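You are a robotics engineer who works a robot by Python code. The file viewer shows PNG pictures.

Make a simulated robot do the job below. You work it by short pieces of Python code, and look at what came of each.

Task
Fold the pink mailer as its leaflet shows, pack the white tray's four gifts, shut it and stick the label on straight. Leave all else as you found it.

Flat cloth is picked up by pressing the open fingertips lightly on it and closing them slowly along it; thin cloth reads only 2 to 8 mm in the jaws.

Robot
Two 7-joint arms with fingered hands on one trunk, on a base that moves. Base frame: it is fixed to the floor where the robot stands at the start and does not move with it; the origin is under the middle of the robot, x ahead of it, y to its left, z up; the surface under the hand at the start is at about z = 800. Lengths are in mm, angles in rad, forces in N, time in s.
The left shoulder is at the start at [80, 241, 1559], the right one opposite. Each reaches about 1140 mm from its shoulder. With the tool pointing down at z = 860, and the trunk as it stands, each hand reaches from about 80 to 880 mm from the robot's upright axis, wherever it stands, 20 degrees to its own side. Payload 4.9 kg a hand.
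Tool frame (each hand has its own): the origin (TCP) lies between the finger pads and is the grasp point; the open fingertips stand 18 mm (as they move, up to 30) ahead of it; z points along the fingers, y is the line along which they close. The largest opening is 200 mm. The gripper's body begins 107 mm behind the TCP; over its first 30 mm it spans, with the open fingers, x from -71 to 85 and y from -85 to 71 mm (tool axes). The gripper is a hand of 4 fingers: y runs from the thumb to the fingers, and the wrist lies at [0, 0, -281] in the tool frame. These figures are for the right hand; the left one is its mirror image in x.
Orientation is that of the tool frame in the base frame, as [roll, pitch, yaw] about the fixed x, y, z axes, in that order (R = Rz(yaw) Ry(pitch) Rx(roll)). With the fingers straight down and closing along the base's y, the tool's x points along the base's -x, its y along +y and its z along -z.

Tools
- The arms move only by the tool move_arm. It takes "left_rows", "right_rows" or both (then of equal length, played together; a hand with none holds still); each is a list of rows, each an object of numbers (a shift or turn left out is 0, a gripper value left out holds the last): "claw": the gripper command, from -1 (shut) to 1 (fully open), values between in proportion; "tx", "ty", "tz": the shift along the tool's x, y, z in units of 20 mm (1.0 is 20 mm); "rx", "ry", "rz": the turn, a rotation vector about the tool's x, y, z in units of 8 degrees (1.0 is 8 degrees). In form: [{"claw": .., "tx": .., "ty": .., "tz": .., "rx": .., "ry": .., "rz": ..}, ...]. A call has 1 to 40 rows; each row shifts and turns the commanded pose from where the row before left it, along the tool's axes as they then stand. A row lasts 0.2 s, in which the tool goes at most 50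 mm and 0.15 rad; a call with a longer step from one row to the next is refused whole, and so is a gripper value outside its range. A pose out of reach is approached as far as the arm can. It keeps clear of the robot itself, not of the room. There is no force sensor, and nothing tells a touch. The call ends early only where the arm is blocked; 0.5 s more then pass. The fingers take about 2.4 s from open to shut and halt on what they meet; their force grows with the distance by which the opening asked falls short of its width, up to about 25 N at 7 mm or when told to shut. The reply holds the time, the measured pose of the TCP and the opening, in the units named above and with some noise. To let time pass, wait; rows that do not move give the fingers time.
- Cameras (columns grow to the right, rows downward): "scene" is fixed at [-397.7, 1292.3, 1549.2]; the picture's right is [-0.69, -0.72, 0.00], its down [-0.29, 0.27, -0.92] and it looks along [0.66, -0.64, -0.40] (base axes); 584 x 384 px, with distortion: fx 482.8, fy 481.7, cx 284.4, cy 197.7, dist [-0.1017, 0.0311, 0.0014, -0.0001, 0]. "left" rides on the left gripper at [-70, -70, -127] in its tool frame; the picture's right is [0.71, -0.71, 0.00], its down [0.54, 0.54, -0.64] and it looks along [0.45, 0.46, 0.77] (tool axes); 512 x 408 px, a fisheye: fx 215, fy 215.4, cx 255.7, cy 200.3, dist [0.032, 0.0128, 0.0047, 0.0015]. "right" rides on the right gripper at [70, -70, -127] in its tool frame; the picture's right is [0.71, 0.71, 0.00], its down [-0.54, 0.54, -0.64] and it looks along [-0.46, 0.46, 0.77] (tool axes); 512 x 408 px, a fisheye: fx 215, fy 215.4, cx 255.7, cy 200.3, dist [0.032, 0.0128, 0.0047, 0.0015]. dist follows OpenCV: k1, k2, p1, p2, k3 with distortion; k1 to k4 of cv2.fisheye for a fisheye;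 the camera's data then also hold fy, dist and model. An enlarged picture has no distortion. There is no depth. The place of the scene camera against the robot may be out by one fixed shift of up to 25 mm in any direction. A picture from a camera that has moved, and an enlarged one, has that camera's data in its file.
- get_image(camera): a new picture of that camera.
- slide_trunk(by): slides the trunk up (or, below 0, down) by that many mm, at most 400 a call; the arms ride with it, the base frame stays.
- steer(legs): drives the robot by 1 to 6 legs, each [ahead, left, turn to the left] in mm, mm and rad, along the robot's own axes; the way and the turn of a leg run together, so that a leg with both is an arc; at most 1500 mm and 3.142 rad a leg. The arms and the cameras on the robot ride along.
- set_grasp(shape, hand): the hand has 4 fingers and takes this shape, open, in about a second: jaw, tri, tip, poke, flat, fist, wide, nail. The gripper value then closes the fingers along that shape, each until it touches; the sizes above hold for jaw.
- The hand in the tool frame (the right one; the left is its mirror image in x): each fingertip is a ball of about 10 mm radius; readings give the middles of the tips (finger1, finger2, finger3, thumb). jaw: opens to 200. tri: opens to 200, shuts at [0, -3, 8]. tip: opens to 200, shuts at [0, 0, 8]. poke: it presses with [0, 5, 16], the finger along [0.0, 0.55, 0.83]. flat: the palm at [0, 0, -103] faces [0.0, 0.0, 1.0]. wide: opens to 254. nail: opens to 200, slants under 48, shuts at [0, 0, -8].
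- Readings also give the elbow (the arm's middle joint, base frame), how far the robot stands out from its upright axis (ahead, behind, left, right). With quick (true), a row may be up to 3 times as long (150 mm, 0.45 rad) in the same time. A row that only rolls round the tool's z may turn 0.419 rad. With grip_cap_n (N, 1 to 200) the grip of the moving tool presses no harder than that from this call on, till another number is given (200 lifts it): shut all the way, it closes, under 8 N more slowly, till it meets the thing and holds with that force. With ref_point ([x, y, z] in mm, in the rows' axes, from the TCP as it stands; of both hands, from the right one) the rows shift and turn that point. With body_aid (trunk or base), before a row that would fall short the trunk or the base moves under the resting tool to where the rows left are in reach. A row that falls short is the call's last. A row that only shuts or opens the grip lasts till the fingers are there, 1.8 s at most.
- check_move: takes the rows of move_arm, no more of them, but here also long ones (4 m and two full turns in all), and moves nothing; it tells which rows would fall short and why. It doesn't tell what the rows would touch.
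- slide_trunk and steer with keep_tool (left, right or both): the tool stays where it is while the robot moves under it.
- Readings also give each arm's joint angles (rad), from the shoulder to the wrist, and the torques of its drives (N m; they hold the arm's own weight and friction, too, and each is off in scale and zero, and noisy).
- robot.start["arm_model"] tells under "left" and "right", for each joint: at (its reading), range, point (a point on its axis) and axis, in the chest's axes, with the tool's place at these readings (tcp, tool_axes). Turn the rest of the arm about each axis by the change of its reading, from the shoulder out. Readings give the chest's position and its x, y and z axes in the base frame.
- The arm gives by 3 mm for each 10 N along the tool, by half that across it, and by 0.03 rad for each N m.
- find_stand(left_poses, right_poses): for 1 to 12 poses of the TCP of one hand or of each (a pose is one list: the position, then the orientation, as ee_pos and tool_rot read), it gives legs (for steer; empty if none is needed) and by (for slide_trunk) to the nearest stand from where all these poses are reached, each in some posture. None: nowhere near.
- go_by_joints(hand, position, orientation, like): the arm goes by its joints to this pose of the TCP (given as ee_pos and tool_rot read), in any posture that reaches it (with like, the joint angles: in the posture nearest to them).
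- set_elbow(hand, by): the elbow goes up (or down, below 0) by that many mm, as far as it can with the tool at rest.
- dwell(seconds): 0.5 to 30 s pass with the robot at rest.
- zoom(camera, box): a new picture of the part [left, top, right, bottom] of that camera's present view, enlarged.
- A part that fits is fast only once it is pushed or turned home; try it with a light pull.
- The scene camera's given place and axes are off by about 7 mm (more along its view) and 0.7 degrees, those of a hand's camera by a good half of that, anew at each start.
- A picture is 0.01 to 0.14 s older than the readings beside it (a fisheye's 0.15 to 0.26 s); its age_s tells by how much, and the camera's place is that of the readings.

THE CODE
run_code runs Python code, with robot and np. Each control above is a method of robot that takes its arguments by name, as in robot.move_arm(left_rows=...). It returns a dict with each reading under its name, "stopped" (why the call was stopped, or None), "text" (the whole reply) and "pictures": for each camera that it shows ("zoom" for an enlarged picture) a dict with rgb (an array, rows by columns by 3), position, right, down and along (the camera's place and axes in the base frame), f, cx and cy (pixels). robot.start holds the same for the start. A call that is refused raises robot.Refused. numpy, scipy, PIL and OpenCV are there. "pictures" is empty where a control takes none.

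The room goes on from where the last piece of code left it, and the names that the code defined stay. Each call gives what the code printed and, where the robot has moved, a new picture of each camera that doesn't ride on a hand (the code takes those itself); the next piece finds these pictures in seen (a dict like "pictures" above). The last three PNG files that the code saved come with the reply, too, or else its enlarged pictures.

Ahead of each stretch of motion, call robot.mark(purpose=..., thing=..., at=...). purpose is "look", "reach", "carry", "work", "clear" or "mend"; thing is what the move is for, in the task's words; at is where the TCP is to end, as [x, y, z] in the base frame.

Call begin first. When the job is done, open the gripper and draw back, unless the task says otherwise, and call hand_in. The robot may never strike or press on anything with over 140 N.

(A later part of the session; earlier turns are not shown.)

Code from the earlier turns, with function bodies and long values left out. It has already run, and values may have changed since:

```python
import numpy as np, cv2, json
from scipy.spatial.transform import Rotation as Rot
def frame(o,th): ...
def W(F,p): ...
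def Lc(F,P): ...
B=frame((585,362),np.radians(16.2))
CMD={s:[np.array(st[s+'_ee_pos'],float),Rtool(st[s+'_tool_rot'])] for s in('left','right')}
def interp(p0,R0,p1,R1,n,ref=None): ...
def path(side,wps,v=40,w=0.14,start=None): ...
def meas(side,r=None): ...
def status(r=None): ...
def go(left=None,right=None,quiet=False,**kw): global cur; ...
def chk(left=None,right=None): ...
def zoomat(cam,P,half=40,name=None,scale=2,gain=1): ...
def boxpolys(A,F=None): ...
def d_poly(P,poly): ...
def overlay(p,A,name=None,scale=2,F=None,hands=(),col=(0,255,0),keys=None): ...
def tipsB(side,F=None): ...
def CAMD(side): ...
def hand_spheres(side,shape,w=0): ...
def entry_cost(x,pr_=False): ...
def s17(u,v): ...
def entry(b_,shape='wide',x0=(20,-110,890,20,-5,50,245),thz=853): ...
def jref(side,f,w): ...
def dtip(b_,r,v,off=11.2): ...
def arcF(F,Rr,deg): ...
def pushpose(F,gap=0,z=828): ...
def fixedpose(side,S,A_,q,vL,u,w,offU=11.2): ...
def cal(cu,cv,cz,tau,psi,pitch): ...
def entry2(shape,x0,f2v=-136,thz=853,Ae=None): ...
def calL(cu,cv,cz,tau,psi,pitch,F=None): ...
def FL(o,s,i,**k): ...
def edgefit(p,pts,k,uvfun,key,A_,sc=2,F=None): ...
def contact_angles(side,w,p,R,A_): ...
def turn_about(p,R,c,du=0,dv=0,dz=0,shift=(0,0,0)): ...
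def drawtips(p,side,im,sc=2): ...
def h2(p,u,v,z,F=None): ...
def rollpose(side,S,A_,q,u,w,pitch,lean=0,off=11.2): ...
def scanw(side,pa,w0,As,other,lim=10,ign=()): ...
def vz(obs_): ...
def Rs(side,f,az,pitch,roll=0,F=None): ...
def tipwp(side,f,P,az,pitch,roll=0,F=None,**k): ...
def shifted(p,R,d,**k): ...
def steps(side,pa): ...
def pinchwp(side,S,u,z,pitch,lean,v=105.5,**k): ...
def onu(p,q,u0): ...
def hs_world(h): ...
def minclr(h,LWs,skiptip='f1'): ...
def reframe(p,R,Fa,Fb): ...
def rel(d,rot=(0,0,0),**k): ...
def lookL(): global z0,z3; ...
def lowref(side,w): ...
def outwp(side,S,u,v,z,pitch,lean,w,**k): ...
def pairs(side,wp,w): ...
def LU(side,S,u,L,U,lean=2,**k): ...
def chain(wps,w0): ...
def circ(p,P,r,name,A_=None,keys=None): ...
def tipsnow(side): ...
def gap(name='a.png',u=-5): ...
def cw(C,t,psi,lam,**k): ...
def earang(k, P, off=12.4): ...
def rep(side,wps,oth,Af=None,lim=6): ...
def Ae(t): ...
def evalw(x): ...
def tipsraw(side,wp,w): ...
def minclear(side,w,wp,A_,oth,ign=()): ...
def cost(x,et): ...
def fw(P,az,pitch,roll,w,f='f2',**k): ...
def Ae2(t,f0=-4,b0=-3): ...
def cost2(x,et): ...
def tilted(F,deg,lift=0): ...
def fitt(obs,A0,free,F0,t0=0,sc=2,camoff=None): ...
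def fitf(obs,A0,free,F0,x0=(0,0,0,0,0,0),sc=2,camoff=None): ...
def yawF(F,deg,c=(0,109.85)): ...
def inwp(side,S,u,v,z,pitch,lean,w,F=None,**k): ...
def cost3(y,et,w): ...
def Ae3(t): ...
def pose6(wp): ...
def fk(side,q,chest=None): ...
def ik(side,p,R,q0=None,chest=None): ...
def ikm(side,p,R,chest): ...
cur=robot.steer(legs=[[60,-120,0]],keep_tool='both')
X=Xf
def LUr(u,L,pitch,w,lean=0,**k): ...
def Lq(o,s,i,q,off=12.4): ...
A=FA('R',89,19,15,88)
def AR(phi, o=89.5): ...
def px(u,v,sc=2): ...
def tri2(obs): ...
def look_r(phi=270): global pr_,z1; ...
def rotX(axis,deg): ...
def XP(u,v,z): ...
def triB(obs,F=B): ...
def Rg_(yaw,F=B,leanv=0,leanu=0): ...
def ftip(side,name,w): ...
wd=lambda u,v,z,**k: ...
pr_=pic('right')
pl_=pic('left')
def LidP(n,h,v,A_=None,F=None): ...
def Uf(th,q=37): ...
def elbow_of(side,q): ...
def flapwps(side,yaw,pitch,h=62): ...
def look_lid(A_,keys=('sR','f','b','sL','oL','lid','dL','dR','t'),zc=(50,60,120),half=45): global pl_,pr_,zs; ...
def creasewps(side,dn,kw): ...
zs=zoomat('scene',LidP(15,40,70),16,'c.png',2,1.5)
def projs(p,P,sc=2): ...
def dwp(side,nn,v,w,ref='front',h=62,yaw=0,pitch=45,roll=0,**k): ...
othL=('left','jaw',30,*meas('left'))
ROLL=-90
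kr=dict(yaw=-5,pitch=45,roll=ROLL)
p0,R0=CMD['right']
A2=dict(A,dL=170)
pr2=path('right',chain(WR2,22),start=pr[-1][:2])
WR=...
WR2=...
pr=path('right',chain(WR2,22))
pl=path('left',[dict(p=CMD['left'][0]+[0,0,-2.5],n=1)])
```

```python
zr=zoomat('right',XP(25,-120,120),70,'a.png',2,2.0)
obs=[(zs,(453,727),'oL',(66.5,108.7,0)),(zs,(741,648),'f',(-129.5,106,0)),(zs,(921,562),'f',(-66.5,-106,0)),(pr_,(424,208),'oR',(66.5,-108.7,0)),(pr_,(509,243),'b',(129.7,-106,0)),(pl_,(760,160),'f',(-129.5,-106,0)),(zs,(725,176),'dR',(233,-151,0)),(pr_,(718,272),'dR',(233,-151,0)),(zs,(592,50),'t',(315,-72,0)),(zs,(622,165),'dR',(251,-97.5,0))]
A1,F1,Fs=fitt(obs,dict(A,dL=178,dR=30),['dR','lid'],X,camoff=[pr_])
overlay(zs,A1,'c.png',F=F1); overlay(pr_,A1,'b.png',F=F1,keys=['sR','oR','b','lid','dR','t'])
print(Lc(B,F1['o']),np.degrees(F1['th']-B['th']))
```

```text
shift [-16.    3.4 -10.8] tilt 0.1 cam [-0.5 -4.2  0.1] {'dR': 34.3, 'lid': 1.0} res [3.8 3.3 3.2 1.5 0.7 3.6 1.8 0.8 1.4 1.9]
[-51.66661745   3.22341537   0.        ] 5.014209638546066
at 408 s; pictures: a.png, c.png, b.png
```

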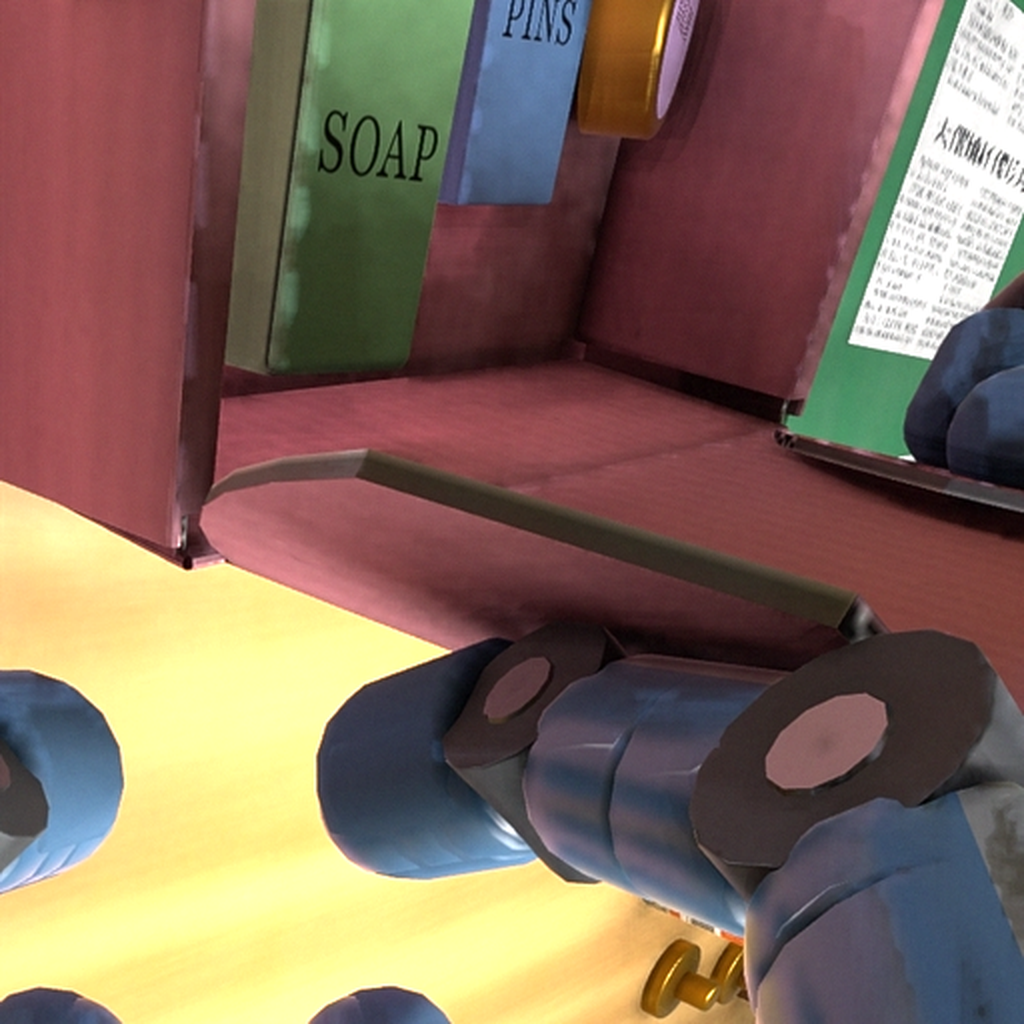

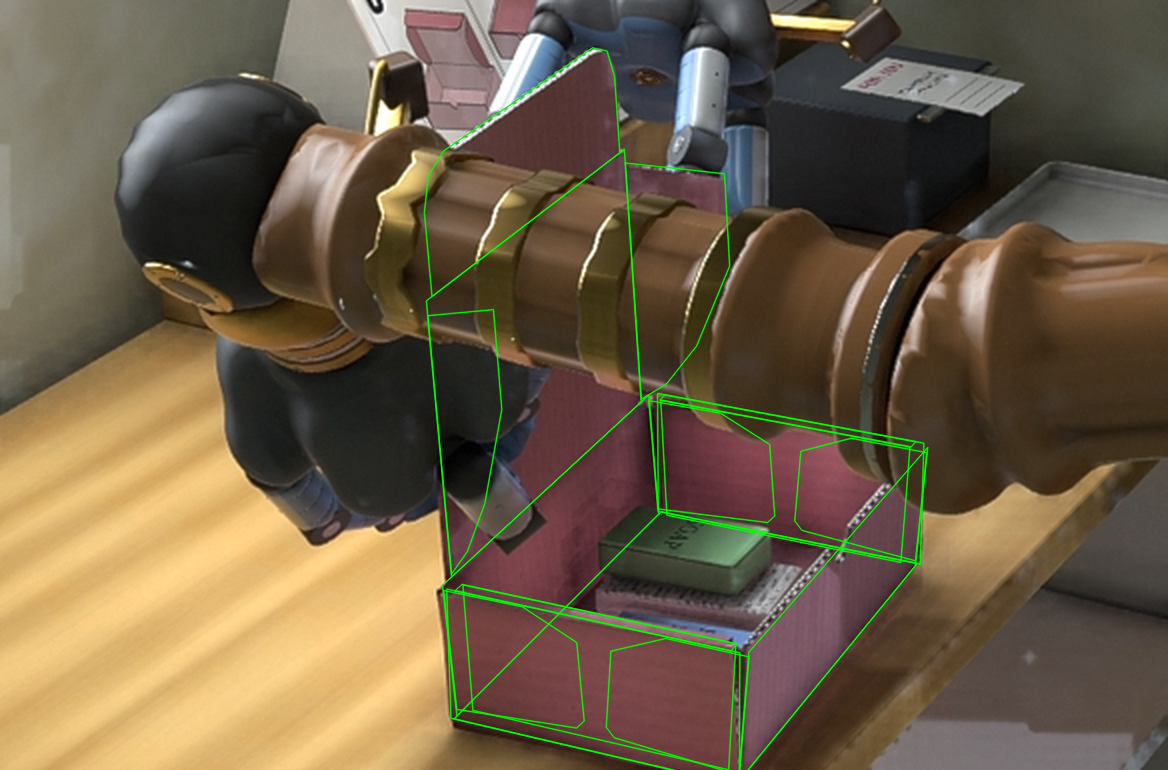

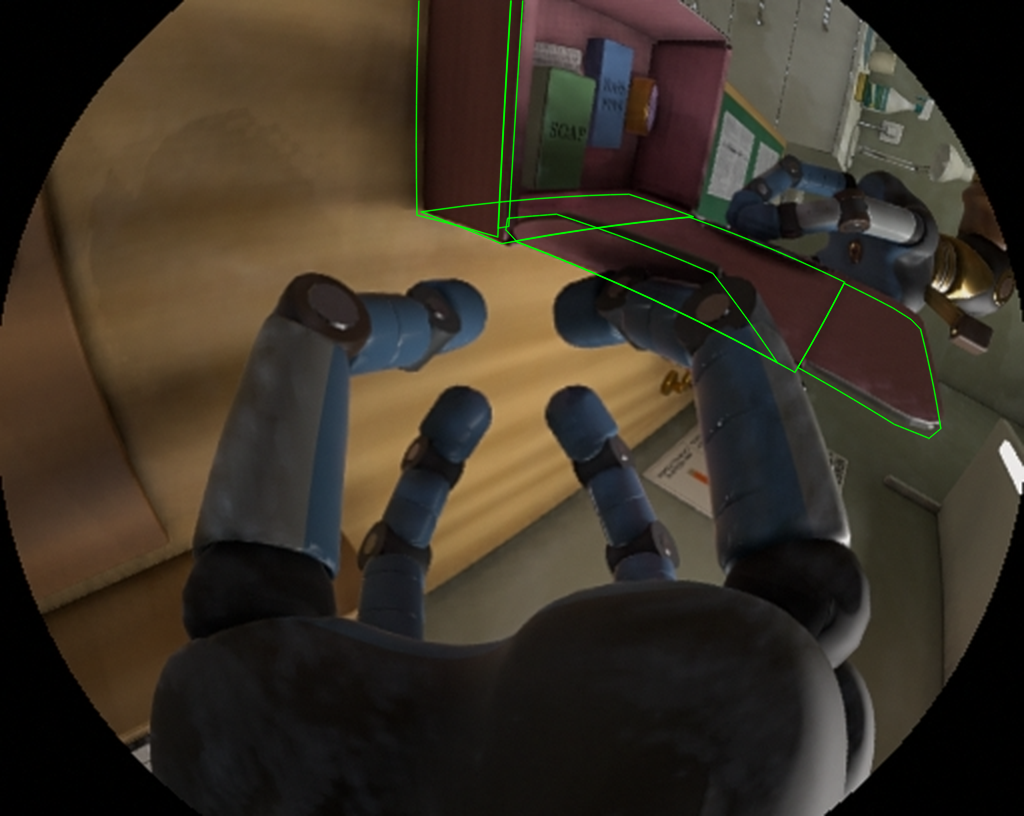

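```python
Xold=X; X=F1; A['lid']=1.5; A['dL']=178
def toLid(P):
    o=LidP(0,0,0); e=[LidP(1,0,0)-o,LidP(0,1,0)-o,LidP(0,0,1)-o]; return np.array([(P-o)@x for x in e])
print([toLid(W(X,t)).round(1) for t in tipsB('right',X)],[toLid(W(X,t)).round(1) for t in tipsB('left',X)])
def closest_on_poly(P,poly):
    n=np.cross(poly[1]-poly[0],poly[2]-poly[0]); n/=np.linalg.norm(n); q=P-n*((P-poly[0])@n)
    ins=all(np.cross(poly[(i+1)%len(poly)]-poly[i],q-poly[i])@n>=0 for i in range(len(poly)))
    if ins: return q
    best=None
    for i in range(len(poly)):
        a,b=poly[i],poly[(i+1)%len(poly)]; t=np.clip((P-a)@(b-a)/((b-a)@(b-a)),0,1); c=a+t*(b-a)
        if best is None or np.linalg.norm(P-c)<np.linalg.norm(P-best): best=c
    return best
def simflap(pa,w0,th0,mu):
    w=w0; th=th0; prev=None; out=[]
    for p_,R_,g in pa:
        if g is not None: w=(g+1)*100
        S,N=hand_spheres('right','jaw',w); P=S[:,:3]@R_.T+p_
        while True:
            poly=boxpolys(dict(A,dR=th),X)['dR']; d=d_poly(P,poly)-S[:,3]-0.5
            if d.min()>0 or th>150: break
            th+=0.5
        i=d.argmin(); c=closest_on_poly(P[i],poly); nrm=(c-P[i])/np.linalg.norm(c-P[i])
        if prev is not None and th>prev[1]:
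            ax=LidP(0,1,0)-LidP(0,0,0); o=LidP(0,0,-97.5)
            vf=np.cross(ax,c-o); vf*=np.sign(vf@nrm); vrel=(P[i]-prev[0][i])-vf*np.radians(th-prev[1]); vrel-=nrm*(vrel@nrm)
            f=nrm+mu*vrel/np.linalg.norm(vrel); Mf=2.5*(16.5+0.42*(th-12)); f*=Mf/(f@vf)
            r=Lc(X,c)-[66,70,0]; fx=X['R'].T@f
            out.append((round(th),N[i][3:],toLid(c)[1].round(),round(np.linalg.norm(f),1),round(r[0]*fx[1]-r[1]*fx[0])))
        prev=(P,th)
    return out
for name,pts,yw in [('arc',[(18,133),(30,122),(38,108)],-5),('inward',[(10,122),(20,112),(33,103)],-5),('inward yaw',[(12,126),(23,115),(34,104)],-20),('out first',[(8,140),(20,128),(34,110)],-25)]:
    k_=dict(kr,yaw=yw)
    pa=path('right',[dwp('right',a,b,45,h=58,n=3,**k_) for a,b in pts])
    for mu in (0.5,1.0): print(name,mu,simflap(pa,45,25,mu))
```

```text
[array([  -9.5,   58. , -117.4]), array([ -56.9,   58.4, -111. ]), array([ -60.8,   27.1, -143.6]), array([ -15.9,   25.3, -148.2])] [array([-7.9, 58.3, 82. ]), array([-7.3, 46.1, 94.3]), array([11.4, 48.7, 91.5]), array([12.2, 57.6, 78.1])]
arc 0.5 [(50, 'mid', np.float64(104.0), np.float64(1.7), -327), (56, 'mid', np.float64(93.0), np.float64(1.7), -289), (62, 'mid', np.float64(93.0), np.float64(1.8), -282), (68, 'tip', np.float64(58.0), np.float64(3.0), -462), (76, 'tip', np.float64(58.0), np.float64(3.3), -447), (84, 'tip', np.float64(58.0), np.float64(3.6), -410), (92, 'tip', np.float64(58.0), np.float64(3.7), -355)]
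arc 1.0 [(50, 'mid', np.float64(104.0), np.float64(2.1), -426), (56, 'mid', np.float64(93.0), np.float64(2.0), -381), (62, 'mid', np.float64(93.0), np.float64(2.1), -384), (68, 'tip', np.float64(58.0), np.float64(3.9), -679), (76, 'tip', np.float64(58.0), np.float64(4.2), -694), (84, 'tip', np.float64(58.0), np.float64(4.5), -678), (92, 'tip', np.float64(58.0), np.float64(4.7), -633)]
inward 0.5 [(54, 'mid', np.float64(107.0), np.float64(2.2), -395), (58, 'mid', np.float64(105.0), np.float64(2.0), -355), (63, 'mid', np.float64(105.0), np.float64(2.1), -357), (72, 'tip', np.float64(58.0), np.float64(5.5), -712), (82, 'tip', np.float64(58.0), np.float64(5.9), -629), (90, 'tip', np.float64(58.0), np.float64(5.7), -499), (96, 'tip', np.float64(58.0), np.float64(5.3), -391), (101, 'tip', np.float64(58.0), np.float64(4.8), -311)]
inward 1.0 [(54, 'mid', np.float64(107.0), np.float64(2.7), -531), (58, 'mid', np.float64(105.0), np.float64(2.5), -480), (63, 'mid', np.float64(105.0), np.float64(2.6), -497), (72, 'tip', np.float64(58.0), np.float64(6.9), -1106), (82, 'tip', np.float64(58.0), np.float64(7.5), -1072), (90, 'tip', np.float64(58.0), np.float64(7.2), -926), (96, 'tip', np.float64(58.0), np.float64(6.7), -781), (101, 'tip', np.float64(58.0), np.float64(6.1), -660)]
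inward yaw 0.5 [(58, 'mid', np.float64(106.0), np.float64(2.2), -392), (63, 'mid', np.float64(104.0), np.float64(2.1), -347), (68, 'mid', np.float64(104.0), np.float64(2.2), -340), (74, 'mid', np.float64(104.0), np.float64(2.3), -325), (78, 'mid', np.float64(100.0), np.float64(2.5), -346), (86, 'tip', np.float64(58.0), np.float64(4.8), -496), (93, 'tip', np.float64(58.0), np.float64(4.7), -406), (99, 'tip', np.float64(58.0), np.float64(4.6), -325)]
inward yaw 1.0 [(58, 'mid', np.float64(106.0), np.float64(2.8), -539), (63, 'mid', np.float64(104.0), np.float64(2.6), -482), (68, 'mid', np.float64(104.0), np.float64(2.7), -487), (74, 'mid', np.float64(104.0), np.float64(2.8), -479), (78, 'mid', np.float64(100.0), np.float64(3.1), -528), (86, 'tip', np.float64(58.0), np.float64(6.1), -855), (93, 'tip', np.float64(58.0), np.float64(6.0), -760), (99, 'tip', np.float64(58.0), np.float64(5.8), -659)]
out first 0.5 [(49, 'mid', np.float64(105.0), np.float64(1.8), -343), (50, 'mid', np.float64(103.0), np.float64(1.6), -269), (56, 'mid', np.float64(103.0), np.float64(1.7), -274), (61, 'mid', np.float64(103.0), np.float64(1.8), -270), (66, 'mid', np.float64(103.0), np.float64(1.9), -246), (74, 'mid', np.float64(100.0), np.float64(2.1), -306), (80, 'mid', np.float64(100.0), np.float64(2.2), -244), (89, 'tip', np.float64(58.0), np.float64(4.0), -401)]
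out first 1.0 [(49, 'mid', np.float64(105.0), np.float64(2.2), -445), (50, 'mid', np.float64(103.0), np.float64(1.8), -345), (56, 'mid', np.float64(103.0), np.float64(1.9), -360), (61, 'mid', np.float64(103.0), np.float64(2.0), -369), (66, 'mid', np.float64(103.0), np.float64(2.1), -349), (74, 'mid', np.float64(100.0), np.float64(2.6), -449), (80, 'mid', np.float64(100.0), np.float64(2.5), -383), (89, 'tip', np.float64(58.0), np.float64(5.0), -699)]
at 408 s; pictures: none, as the robot has not moved
```

```python
look_lid(dict(A,dR=36),zc=(50,0,100),half=110)
print(toLid(meas('right')[0]) if True else '')
status()
```

```text
[[ 82.4  82.  122. ]
 [ 81.2  94.3 109.8]
 [ 62.6  91.5 113.4]
 [ 62.3  78.1 122.3]]
[[  84.  -117.4  121.6]
 [ 131.3 -111.   119.5]
 [ 133.6 -143.6   88. ]
 [  88.7 -148.2   88.6]]
[ -36.65262306   47.82862205 -135.25484844]
t 408.0 stopped: None
left B [ 10.8  97.8 916.1] err [-0.9  0.5  3.1] [-0.3  0.1 -0.9] w 29.2 tips [[-14.6, -0.3, 1.8], [-3.7, 13.3, 1.6], [8.9, -1.1, -0.3], [0.3, -14.3, 3.0]] 
    q [-1.511, -0.412, 1.496, 1.616, 1.192, -1.426, 1.049] tq [-1.08, -12.55, 6.88, 7.56, -0.5, 1.25, 0.66] elbow [-442.  287. 1147.]
right B [  70.3 -121.9  909.5] err [-0.6 -1.5 -1.6] [-0.3  0.   0. ] w 46.5 tips [[33.4, -1.8, 6.4], [-0.2, 32.2, 8.4], [-32.0, -0.2, 7.9], [-0.2, -32.2, 8.0]] 
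    q [-0.147, 0.298, 0.068, 1.292, 0.757, -1.672, -0.838] tq [-1.19, 22.55, 0.14, 15.02, 1.4, -0.87, 0.2] elbow [-303. -350. 1144.]
at 408 s; pictures: a.png, b.png, c.png
```

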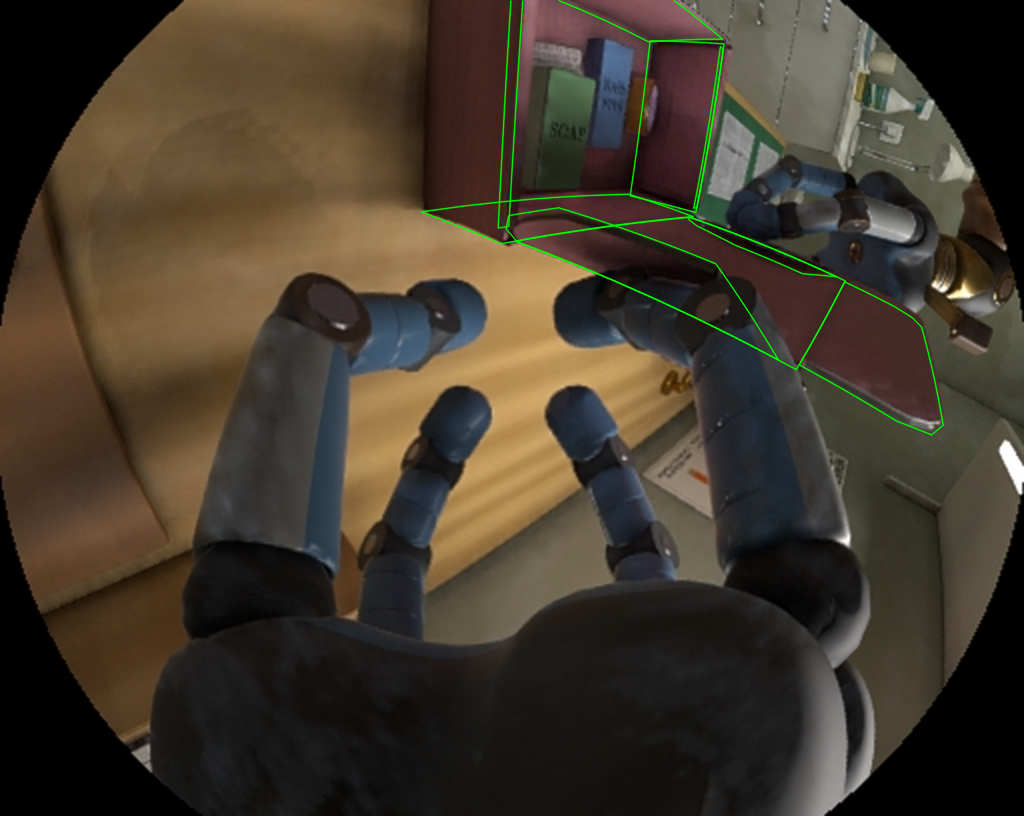

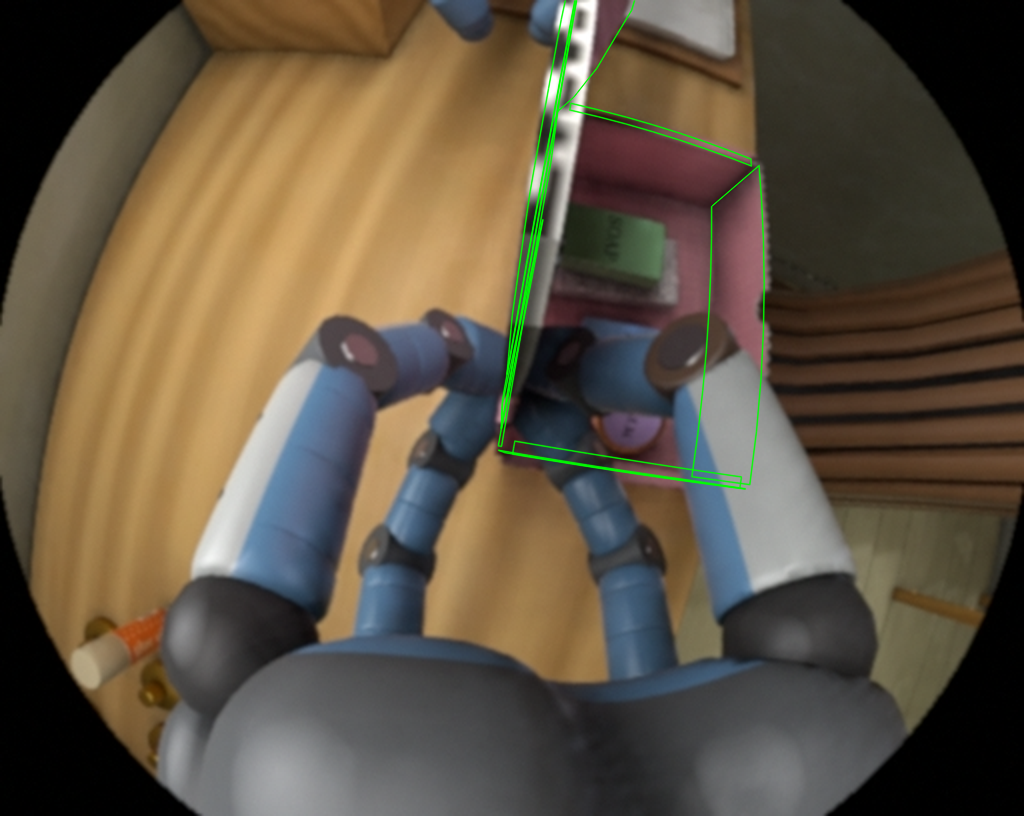

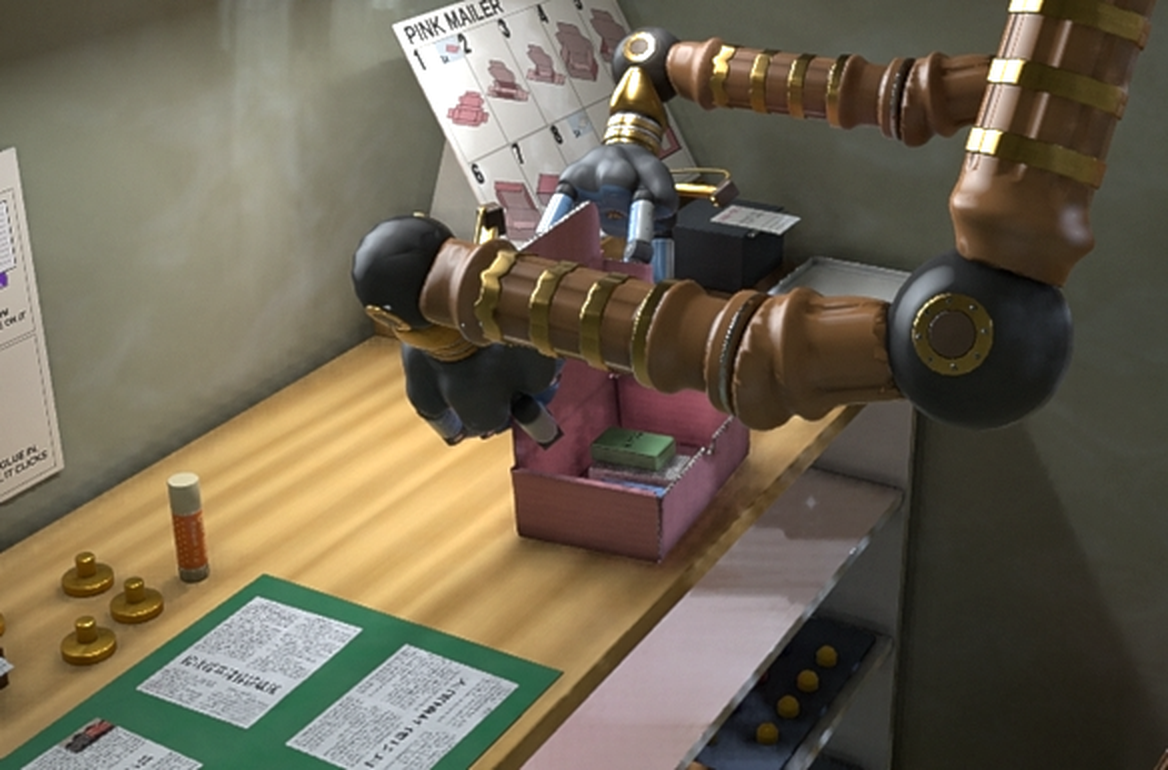

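```python
def simflap2(pa,w0,th0,thmax,mu,sub=3):
    w=w0; th=th0; prev=None; out=[]
    p0,R0=CMD['right']; full=[]
    for p_,R_,g in pa:
        w1=w if g is None else (g+1)*100
        for j,(a,b) in enumerate(interp(p0,R0,p_,R_,sub,None)): full.append((a,b,w+(w1-w)*(j+1)/sub))
        p0,R0,w=p_,R_,w1
    for p_,R_,w in full:
        S,N=hand_spheres('right','jaw',w); P=S[:,:3]@R_.T+p_
        rest=0.58*(thmax-12)
        def dist(t):
            poly=boxpolys(dict(A,dR=t),X)['dR']; return d_poly(P,poly)-S[:,3]-0.5,poly
        d,poly=dist(th)
        while d.min()<=0 and th<150: th+=0.5; d,poly=dist(th)
        while th>rest and dist(th-0.5)[0].min()>0: th-=0.5
        d,poly=dist(th); thmax=max(thmax,th); rest=0.58*(thmax-12)
        i=d.argmin(); c=closest_on_poly(P[i],poly); nrm=(c-P[i])/np.linalg.norm(c-P[i])
        if prev is not None and d.min()<1.5:
            ax=LidP(0,1,0)-LidP(0,0,0); o=LidP(0,0,-97.5)
            vf=np.cross(ax,c-o); vf*=np.sign(vf@nrm); vrel=(P[i]-prev[0][i])-vf*np.radians(th-prev[1]); vrel-=nrm*(vrel@nrm)
            f=nrm+mu*vrel/(np.linalg.norm(vrel)+1e-9); Mf=2.5*(th-rest+4.5*np.sign(th-prev[1])); f*=max(Mf,0)/(f@vf)
            r=Lc(X,c)-[66,70,0]; fx=X['R'].T@f
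            out.append((round(th),N[i][0:12],int(toLid(c)[1]),round(float(np.linalg.norm(f)),1),round(r[0]*fx[1]-r[1]*fx[0])))
        else: out.append((round(th),'-'))
        prev=(P,th)
    return out
for yaw in (-5,10,20):
    k_=dict(yaw=yaw,pitch=45,roll=ROLL,h=64)
    wps=[dwp('right',-14,146,45,n=2,**k_)]
    for th,q in ((20,51),(32,48),(45,44),(60,40),(75,38),(88,37)):
        n_,v_=Uf(th,q); wps.append(dwp('right',n_,v_,45,n=1,**k_))
    pa=path('right',wps)
    print(yaw); print(simflap2(pa,45,40,40,0.9))
    print(np.round(ik('right',pa[1][0],pa[1][1],cur['right_joints'] if 'right_joints' in cur else None)[0],2) if False else '')
    chk(None,pa)
```

```text
-5
[(36, '-'), (32, 'f1.mid', 106, 0.8, -167), (28, 'f1.mid', 105, 0.5, -104), (24, 'f1.mid', 104, 0.2, -46), (22, 'f1.mid', 103, 0.0, -9), (18, 'f1.mid', 103, 0.0, 0), (22, 'f1.mid', 103, 0.5, -95), (24, 'f1.mid', 98, 0.6, -115), (26, 'f1.mid', 91, 0.6, -123), (30, 'f1.mid', 91, 9.9, 744), (33, 'f1.mid', 91, 1.0, -189), (36, 'f1.mid', 91, 1.1, -209), (40, 'f1.mid', 91, 5.2, 350), (44, 'f1.mid', 91, 1.4, -271), (48, 'f1.mid', 91, 1.5, -291), (52, 'f1.mid', 91, 3.3, 165), (56, 'f1.mid', 91, 3.0, 134), (60, 'f1.mid', 91, 2.0, -373), (64, 'f1.tip', 63, 3.3, -594), (69, 'f1.tip', 63, 3.5, -612), (74, 'f1.tip', 63, 3.7, -620), (78, 'f1.tip', 63, 4.0, -624), (83, 'f1.tip', 63, 4.2, -619), (87, 'f1.tip', 63, 4.3, -606)]

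every row is in reach
right fingertips at the last pose, as now bent (base frame): [[609.0, 258.0, 929.0], [654.0, 273.0, 926.0], [662.0, 241.0, 894.0], [618.0, 229.0, 896.0]]
10
[(34, '-'), (29, 'f1.mid', 106, 0.6, -118), (24, 'f1.mid', 104, 0.2, -42), (20, 'f1.mid', 103, 0.0, 0), (16, 'f1.mid', 103, 0.0, 0), (16, '-'), (16, '-'), (18, 'f1.mid', 84, 0.3, -61), (22, 'f1.dist', 76, 0.5, -113), (26, 'f1.dist', 80, 1.6, -8), (30, 'f1.dist', 80, 1.8, -19), (33, 'f1.dist', 76, 1.2, -257), (37, 'f1.dist', 80, 1.9, -46), (40, 'f1.dist', 80, 2.0, -63), (44, 'f1.dist', 80, 1.9, -71), (49, 'f1.tip', 63, 2.5, -50), (54, 'f1.tip', 63, 2.8, -12), (59, 'f1.tip', 63, 3.0, -568), (64, 'f1.tip', 63, 3.3, -594), (69, 'f1.tip', 63, 3.5, -612), (74, 'f1.tip', 63, 3.7, -620), (78, 'f1.tip', 63, 4.0, -624), (83, 'f1.tip', 63, 4.2, -619), (150, 'f2.tip', 63, 37846800094076.3, -1297725330245082)]

every row is in reach
right fingertips at the last pose, as now bent (base frame): [[610.0, 257.0, 929.0], [650.0, 284.0, 926.0], [665.0, 256.0, 894.0], [626.0, 232.0, 896.0]]
20
[(34, '-'), (27, 'f1.mid', 106, 0.4, -88), (21, 'f1.mid', 104, 0.0, -3), (17, 'f1.mid', 103, 0.0, 0), (16, '-'), (16, '-'), (16, '-'), (16, 'f1.dist', 80, 0.0, 0), (20, 'f1.dist', 72, 0.5, -102), (24, 'f1.dist', 76, 1.1, -48), (28, 'f1.dist', 76, 0.9, -188), (32, 'f1.dist', 76, 1.1, -235), (36, 'f1.tip', 63, 1.7, -107), (40, 'f1.tip', 63, 2.1, -101), (44, 'f1.tip', 63, 2.3, -79), (49, 'f1.tip', 63, 2.5, -50), (54, 'f1.tip', 63, 2.8, -12), (59, 'f1.tip', 63, 3.0, -568), (64, 'f1.tip', 63, 3.3, -594), (69, 'f1.tip', 63, 3.5, -612), (150, 'f2.tip', 63, 38574368067598.4, -1436964171722574), (150, 'f2.tip', 63, 46433430581779.4, 3126279967350279), (150, 'f2.tip', 63, 90206971626442.6, 9707432287801318), (150, 'f2.tip', 63, 231166016415707.1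, -34199178126910544)]

every row is in reach
right fingertips at the last pose, as now bent (base frame): [[611.0, 258.0, 929.0], [645.0, 290.0, 926.0], [665.0, 265.0, 894.0], [631.0, 236.0, 896.0]]
at 408 s; pictures: scene
```

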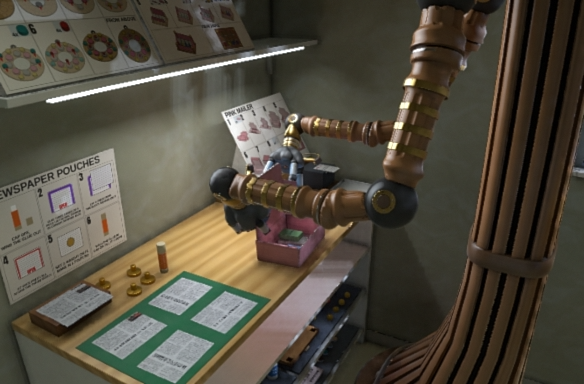

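```python
def K(yaw,h=63): return dict(yaw=yaw,pitch=45,roll=ROLL,h=h)
wps=[dwp('right',-16,132,45,n=2,**K(8)),dwp('right',-8,149,45,n=2,**K(20))]
for th,q,yw,w in ((20,52,20,45),(32,49,20,48),(45,45,16,52),(58,41,10,58),(72,37,3,62),(86,33.5,-3,62)):
    n_,v_=Uf(th,q); wps.append(dwp('right',n_,v_,w,n=1,g=w,**K(yw)))
pa=path('right',wps); print(steps('right',pa) if False else '')
print(simflap2(pa,45,40,40,0.9))
chk(None,pa)
other=('left','jaw',29,*meas('left')[:2])
scanw('right',pa,45,dict(A,dR=0),other,lim=12,ign=())
```

```text
[(36, '-'), (32, 'f1.mid', 108, 0.9, -178), (28, 'f1.mid', 107, 0.6, -114), (24, 'f1.mid', 106, 0.2, -51), (21, 'f1.mid', 105, 0.0, -3), (18, 'f1.mid', 104, 0.0, 0), (17, 'f1.mid', 103, 0.0, 0), (16, 'f1.mid', 103, 0.0, 0), (16, 'f1.mid', 103, 0.0, 0), (16, '-'), (16, '-'), (16, '-'), (16, '-'), (16, 'f1.dist', 75, 0.2, -52), (20, 'f1.dist', 71, 0.5, -99), (24, 'f1.dist', 71, 0.9, -61), (28, 'f1.dist', 71, 1.1, -79), (32, 'f1.dist', 71, 1.2, -250), (36, 'f1.dist', 71, 1.5, -101), (40, 'f1.tip', 62, 2.1, -101), (44, 'f1.tip', 62, 2.2, -79), (48, 'f1.tip', 62, 2.5, -55), (52, 'f1.tip', 62, 2.7, -26), (57, 'f1.tip', 62, 2.9, 12), (62, 'f1.tip', 62, 3.2, 57), (66, 'f1.tip', 62, 3.5, 114), (71, 'f1.tip', 62, 3.7, 171), (76, 'f1.tip', 62, 4.0, 236), (80, 'f1.tip', 62, 4.4, 306), (85, 'f1.tip', 62, 4.7, -665)]
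every row is in reach
right fingertips at the last pose, as now bent (base frame): [[621.0, 256.0, 924.0], [665.0, 273.0, 920.0], [673.0, 241.0, 888.0], [631.0, 227.0, 891.0]]
0 45 [(-11.2, 'r:f1.mid', 'dR')]
1 45 [(-11.3, 'r:f1.mid', 'dR')]
2 45 [(-9.6, 'r:f1.mid', 'dR')]
3 45 [(-5.7, 'r:f1.dist', 'dR')]
4 45 [(-5.0, 'r:f1.tip', 'dR')]
5 48 [(4.3, 'r:f1.tip', 'dR')]
6 52 [(11.9, 'r:f1.tip', 'dR')]
7 58 []
8 62 []
9 62 []
at 408 s; pictures: scene
```

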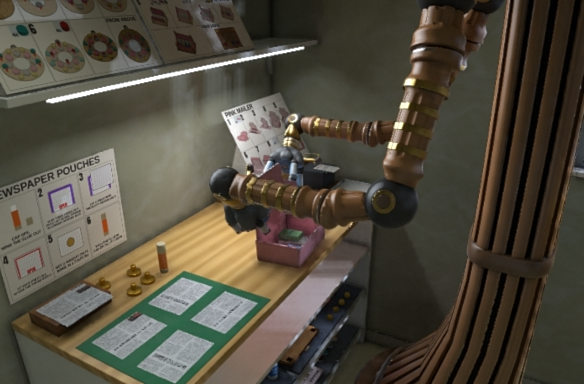

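```python
wps=[dwp('right',-16,132,45,n=2,**K(8)),dwp('right',-8,147,45,n=2,**K(20))]
for th,q,yw,w in ((20,50,20,45),(32,47.5,20,48),(45,44,16,52),(58,40.5,10,58)):
    n_,v_=Uf(th,q); wps.append(dwp('right',n_,v_,w,n=1,g=w,**K(yw)))
pa=path('right',wps); st=steps('right',pa); print(st)
assert max(s[1] for s in st)<8.5
pl=path('left',[dict(p=CMD['left'][0]+[0,0,-2],n=2)])
robot.mark(purpose='work',thing='right dust flap of the pink mailer',at=pa[-1][0].tolist())
go(pl,pa)
look_lid(dict(A,dR=58),zc=(50,0,100),half=110)
```

```text
[(9, np.float64(1.5)), (9, np.float64(1.5)), (5, np.float64(6.0)), (5, np.float64(6.0)), (14, np.float64(0.0)), (9, np.float64(0.0)), (8, np.float64(4.0)), (6, np.float64(6.0))]
t 410.1 stopped: None
left B [ 10.4  97.9 916.1] err [-1.3  0.6  5.1] [-0.4  0.1 -0.6] w 29.5 tips [[-14.6, -0.3, 1.8], [-3.6, 13.1, 2.3], [9.6, -1.7, -0.5], [0.3, -14.3, 3.0]] 
    q [-1.508, -0.41, 1.494, 1.616, 1.189, -1.424, 1.051] tq [-2.01, -12.78, 5.52, 5.44, -1.32, 0.32, 0.55] elbow [-442.  288. 1150.]
right B [  37.5 -141.7  910.9] err [-1.4 -2.8 -1.6] [-0.2  0.   0.4] w 59.2 tips [[39.9, -0.5, 7.6], [0.1, 39.3, 7.8], [-38.7, 0.2, 7.7], [-0.2, -38.1, 7.3]] 
    q [-0.115, 0.271, 0.058, 1.33, 0.763, -1.777, -0.878] tq [0.29, 23.19, 1.09, 14.64, 1.29, -0.5, 0.2] elbow [-315. -359. 1139.]
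[[ 82.1  82.2 122. ]
 [ 80.7  93.9 109.3]
 [ 61.3  91.6 113.6]
 [ 62.   78.2 122.3]]
[[  44.3 -132.6  127.4]
 [  99.5 -122.3  124.2]
 [ 104.3 -160.8   85.2]
 [  51.  -170.8   88.5]]
at 410 s; pictures: scene, a.png, b.png, c.png
```

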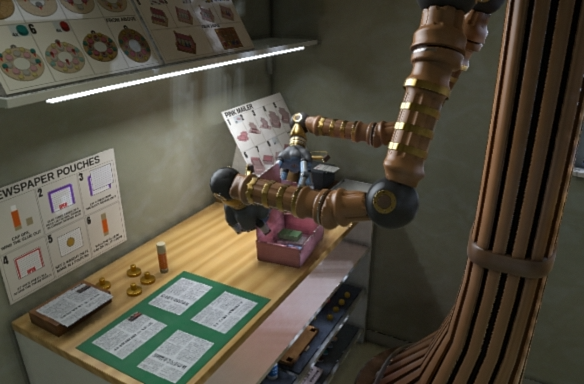

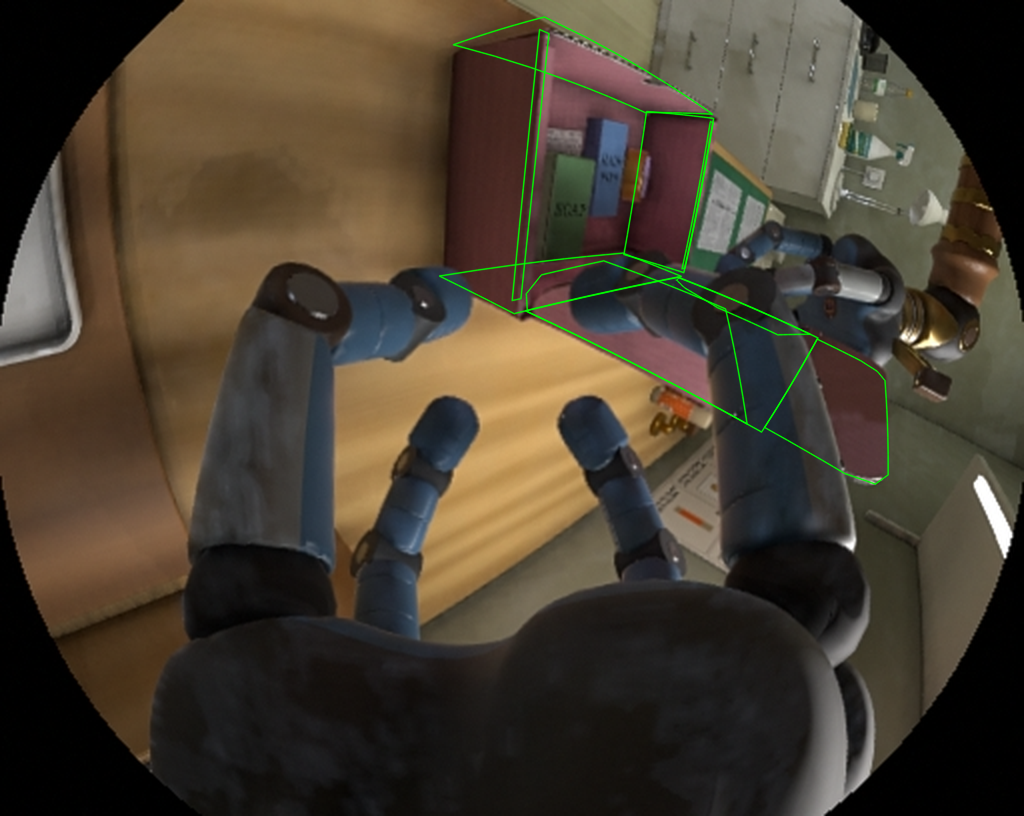

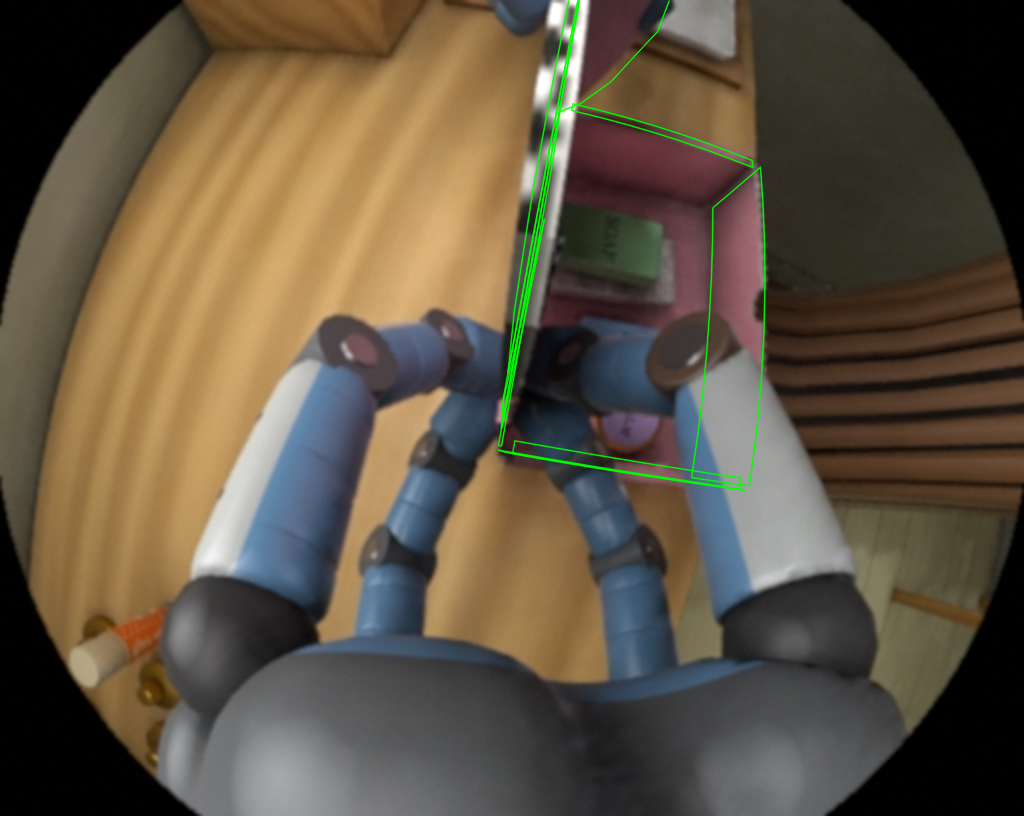

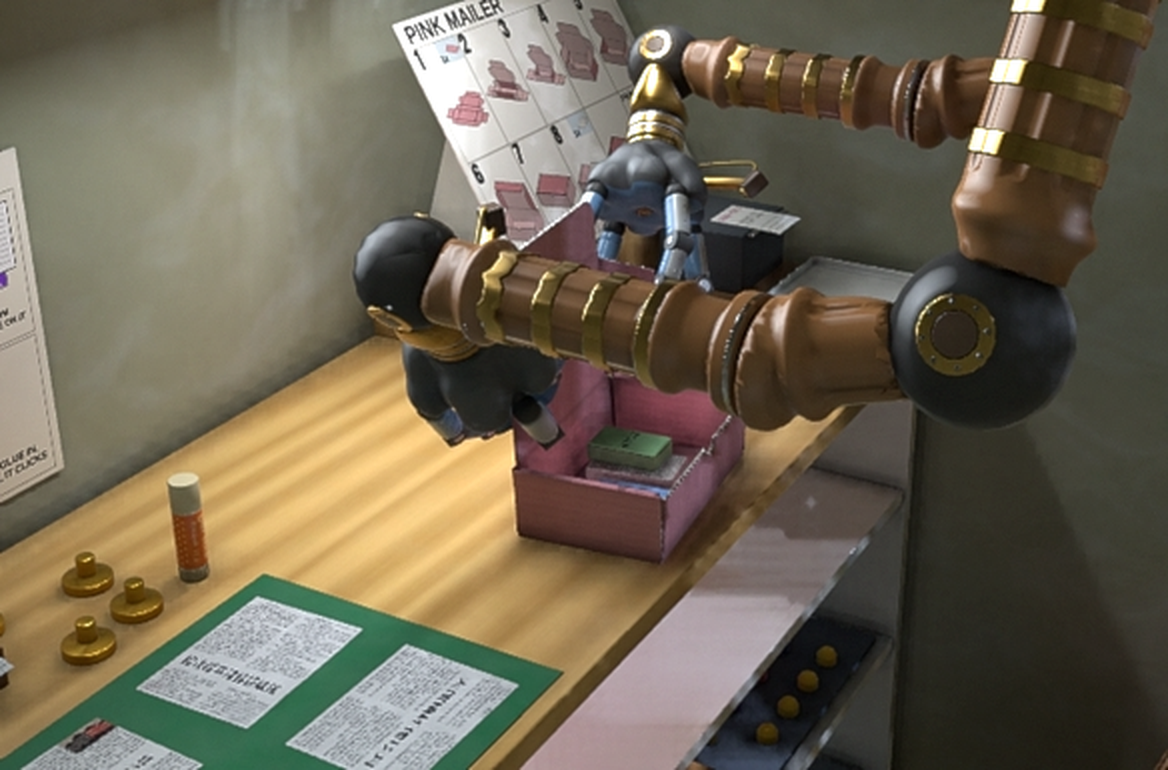

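```python
Xold=X
piv=XP(66,80,0); piv[2]=0
def turned(F,deg,piv,shift=(0,0)):
    Rz=Rot.from_euler('z',deg,degrees=True).as_matrix()
    o=piv+Rz@(F['o']-piv)+F['R']@np.array([shift[0],shift[1],0]); o[2]=0
    return frame(o,F['th']+np.radians(deg))
X=turned(X,1.0,piv)
overlay(pr_,dict(A,dR=58),'a.png',F=X,keys=['sR','f','b','sL','oL','lid','dR','t'])
wps=[]
for th,q,yw,w in ((72,37,4,62),(86,34,-1,62),(100,33,-2,62),(115,34,-2,62)):
    n_,v_=Uf(th,q); wps.append(dwp('right',n_,v_,w,n=1,g=w,**K(yw,62)))
for th,back,q in ((132,14,35),(150,12.6,36),(165,12.4,37),(176,12,37)):
    n_,v_=Uf(th,q); sep=n_+back; w=sep*2**.5-20
    wps.append(dwp('right',-back,v_,w,ref='rear',g=w,n=2 if th<170 else 1,**K(-2,62)))
pa=path('right',wps); print(steps('right',pa)); print([None if g is None else round((g+1)*100) for _,_,g in pa])
print(simflap2(pa[:6],58,58,58,0.9,sub=2))
chk(None,pa)
other=('left','jaw',29,*meas('left')[:2])
scanw('right',pa,58,dict(A,dR=178),other,lim=6)
```

```text
[(5, np.float64(5.0)), (7, np.float64(5.0)), (8, np.float64(1.0)), (10, np.float64(0.0)), (8, np.float64(0.0)), (8, np.float64(0.0)), (7, np.float64(0.0)), (7, np.float64(0.0)), (5, np.float64(0.0)), (5, np.float64(0.0)), (7, np.float64(0.0))]
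[62, 62, 62, 62, 48, 48, 38, 38, 28, 28, 18]
[(66, '-'), (71, 'f1.tip', 61, 3.7, 149), (78, 'f1.tip', 61, 4.2, 272), (85, 'f1.tip', 61, 4.6, -657), (92, 'f1.tip', 61, 5.0, -633), (99, 'f1.tip', 61, 5.4, -582), (107, 'f1.tip', 61, 5.7, -498), (114, 'f1.tip', 61, 5.8, -401), (118, 'f1.tip', 61, 6.3, 441), (124, 'f1.tip', 60, 6.7, 367), (129, 'f1.tip', 61, 6.6, -136), (133, 'f1.tip', 61, 6.3, -71)]
every row is in reach
right fingertips at the last pose, as now bent (base frame): [[597.0, 321.0, 936.0], [650.0, 340.0, 933.0], [662.0, 302.0, 894.0], [610.0, 283.0, 897.0]]
0 62 []
1 62 []
2 62 []
3 62 []
4 48 [(4.3, 'r:f2.tip', 'lid'), (4.5, 'r:f2.tip', 'dR')]
5 48 [(2.9, 'r:f2.tip', 'lid'), (3.3, 'r:f2.tip', 'dR')]
6 38 [(0.4, 'r:f2.tip', 'lid'), (1.0, 'r:f2.tip', 'dR')]
7 38 [(1.2, 'r:f3.tip', 'dR'), (1.2, 'r:f3.tip', 'lid')]
8 28 [(-1.4, 'r:f3.tip', 'lid'), (-1.3, 'r:f3.tip', 'dR')]
9 28 [(0.4, 'r:f3.tip', 'lid'), (0.7, 'r:f3.tip', 'dR')]
10 18 [(0.2, 'r:f3.tip', 'lid'), (0.8, 'r:f3.tip', 'dR')]
at 410 s; pictures: scene, a.png
```

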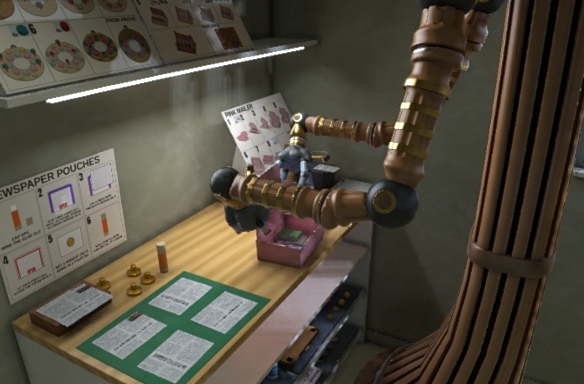

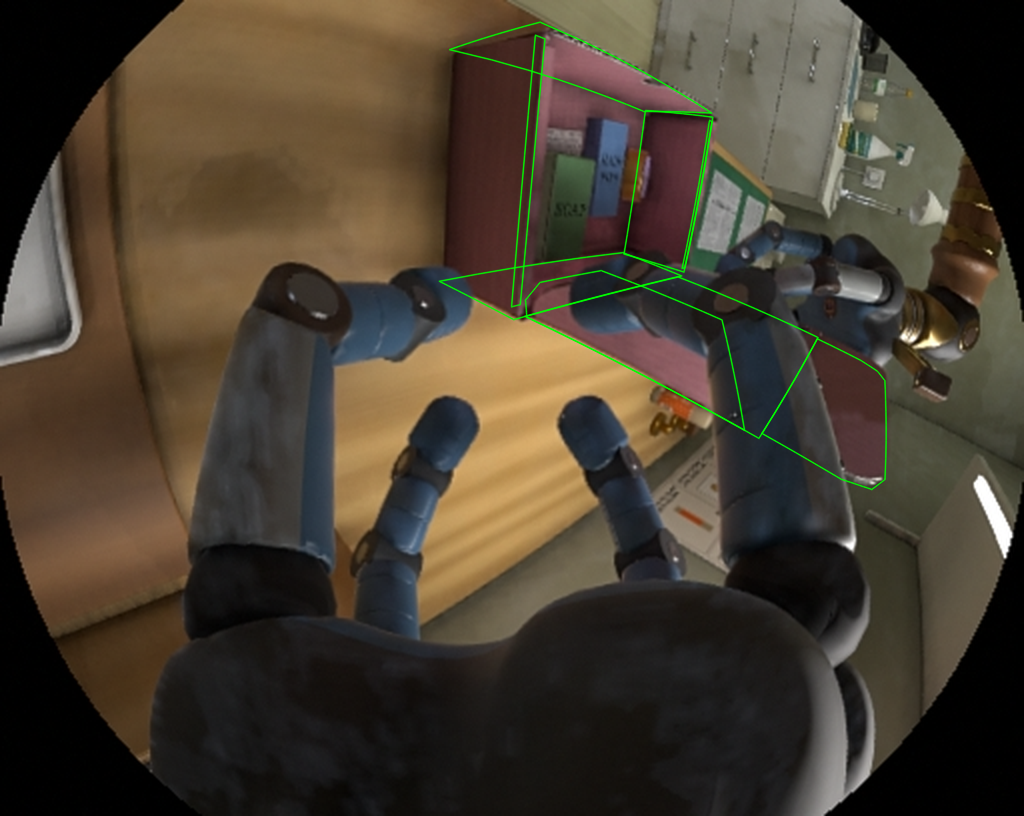

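```python
X=turned(X,0,piv,(0,1.5))
wps=[]
for th,q,yw,w in ((72,37,4,62),(86,34,-1,62),(100,33,-2,62),(115,34,-2,62)):
    n_,v_=Uf(th,q); wps.append(dwp('right',n_,v_-1.5,w,n=1,g=w,**K(yw,62)))
for th,back,q in ((132,14,35),(150,12.6,36),(165,12.4,37),(176,12,36)):
    n_,v_=Uf(th,q); sep=n_+back; w=sep*2**.5-20
    wps.append(dwp('right',-back,v_-1.5,w,ref='rear',g=w,n=2 if th<170 else 1,**K(-2,62)))
wps.append(dict(g=0,n=1))
pa=path('right',wps)
robot.mark(purpose='work',thing='right dust flap of the pink mailer',at=pa[-1][0].tolist())
go(None,pa)
look_lid(dict(A,dR=175),zc=(50,0,100),half=110)
```

```text
t 414.9 stopped: None
left B [ 10.4  98.9 917. ] err [-1.3  1.7  6. ] [-0.5 -0.1 -0.7] w 29.4 tips [[-14.6, -0.3, 1.8], [-4.8, 13.5, 2.0], [9.3, -1.8, -1.8], [0.6, -14.3, 3.0]] 
    q [-1.504, -0.41, 1.492, 1.614, 1.19, -1.422, 1.045] tq [-2.37, -11.1, 4.79, 5.86, -1.13, 0.76, 0.59] elbow [-445.  289. 1150.]
right B [ 29.4 -61.5 921.3] err [-0.3  2.4 -0.5] [-0.1  0.1  0.3] w 29.9 tips [[13.7, -2.3, 2.3], [-1.8, 14.0, 1.5], [-14.2, 2.0, 2.0], [0.3, -12.2, 2.1]] 
    q [-0.229, 0.187, 0.023, 1.47, 0.778, -1.578, -0.599] tq [0.41, 17.98, 0.97, 13.65, 0.49, -1.25, 0.21] elbow [-351. -347. 1126.]
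[[ 82.2  81.4 123. ]
 [ 82.2  93.2 110.8]
 [ 61.7  92.  115.6]
 [ 61.8  77.9 123.1]]
[[ 61.6 -65.6 126.4]
 [ 84.1 -66.4 126.2]
 [ 83.3 -78.3 113.7]
 [ 63.1 -77.5 114.9]]
at 415 s; pictures: scene, a.png, b.png, c.png
```

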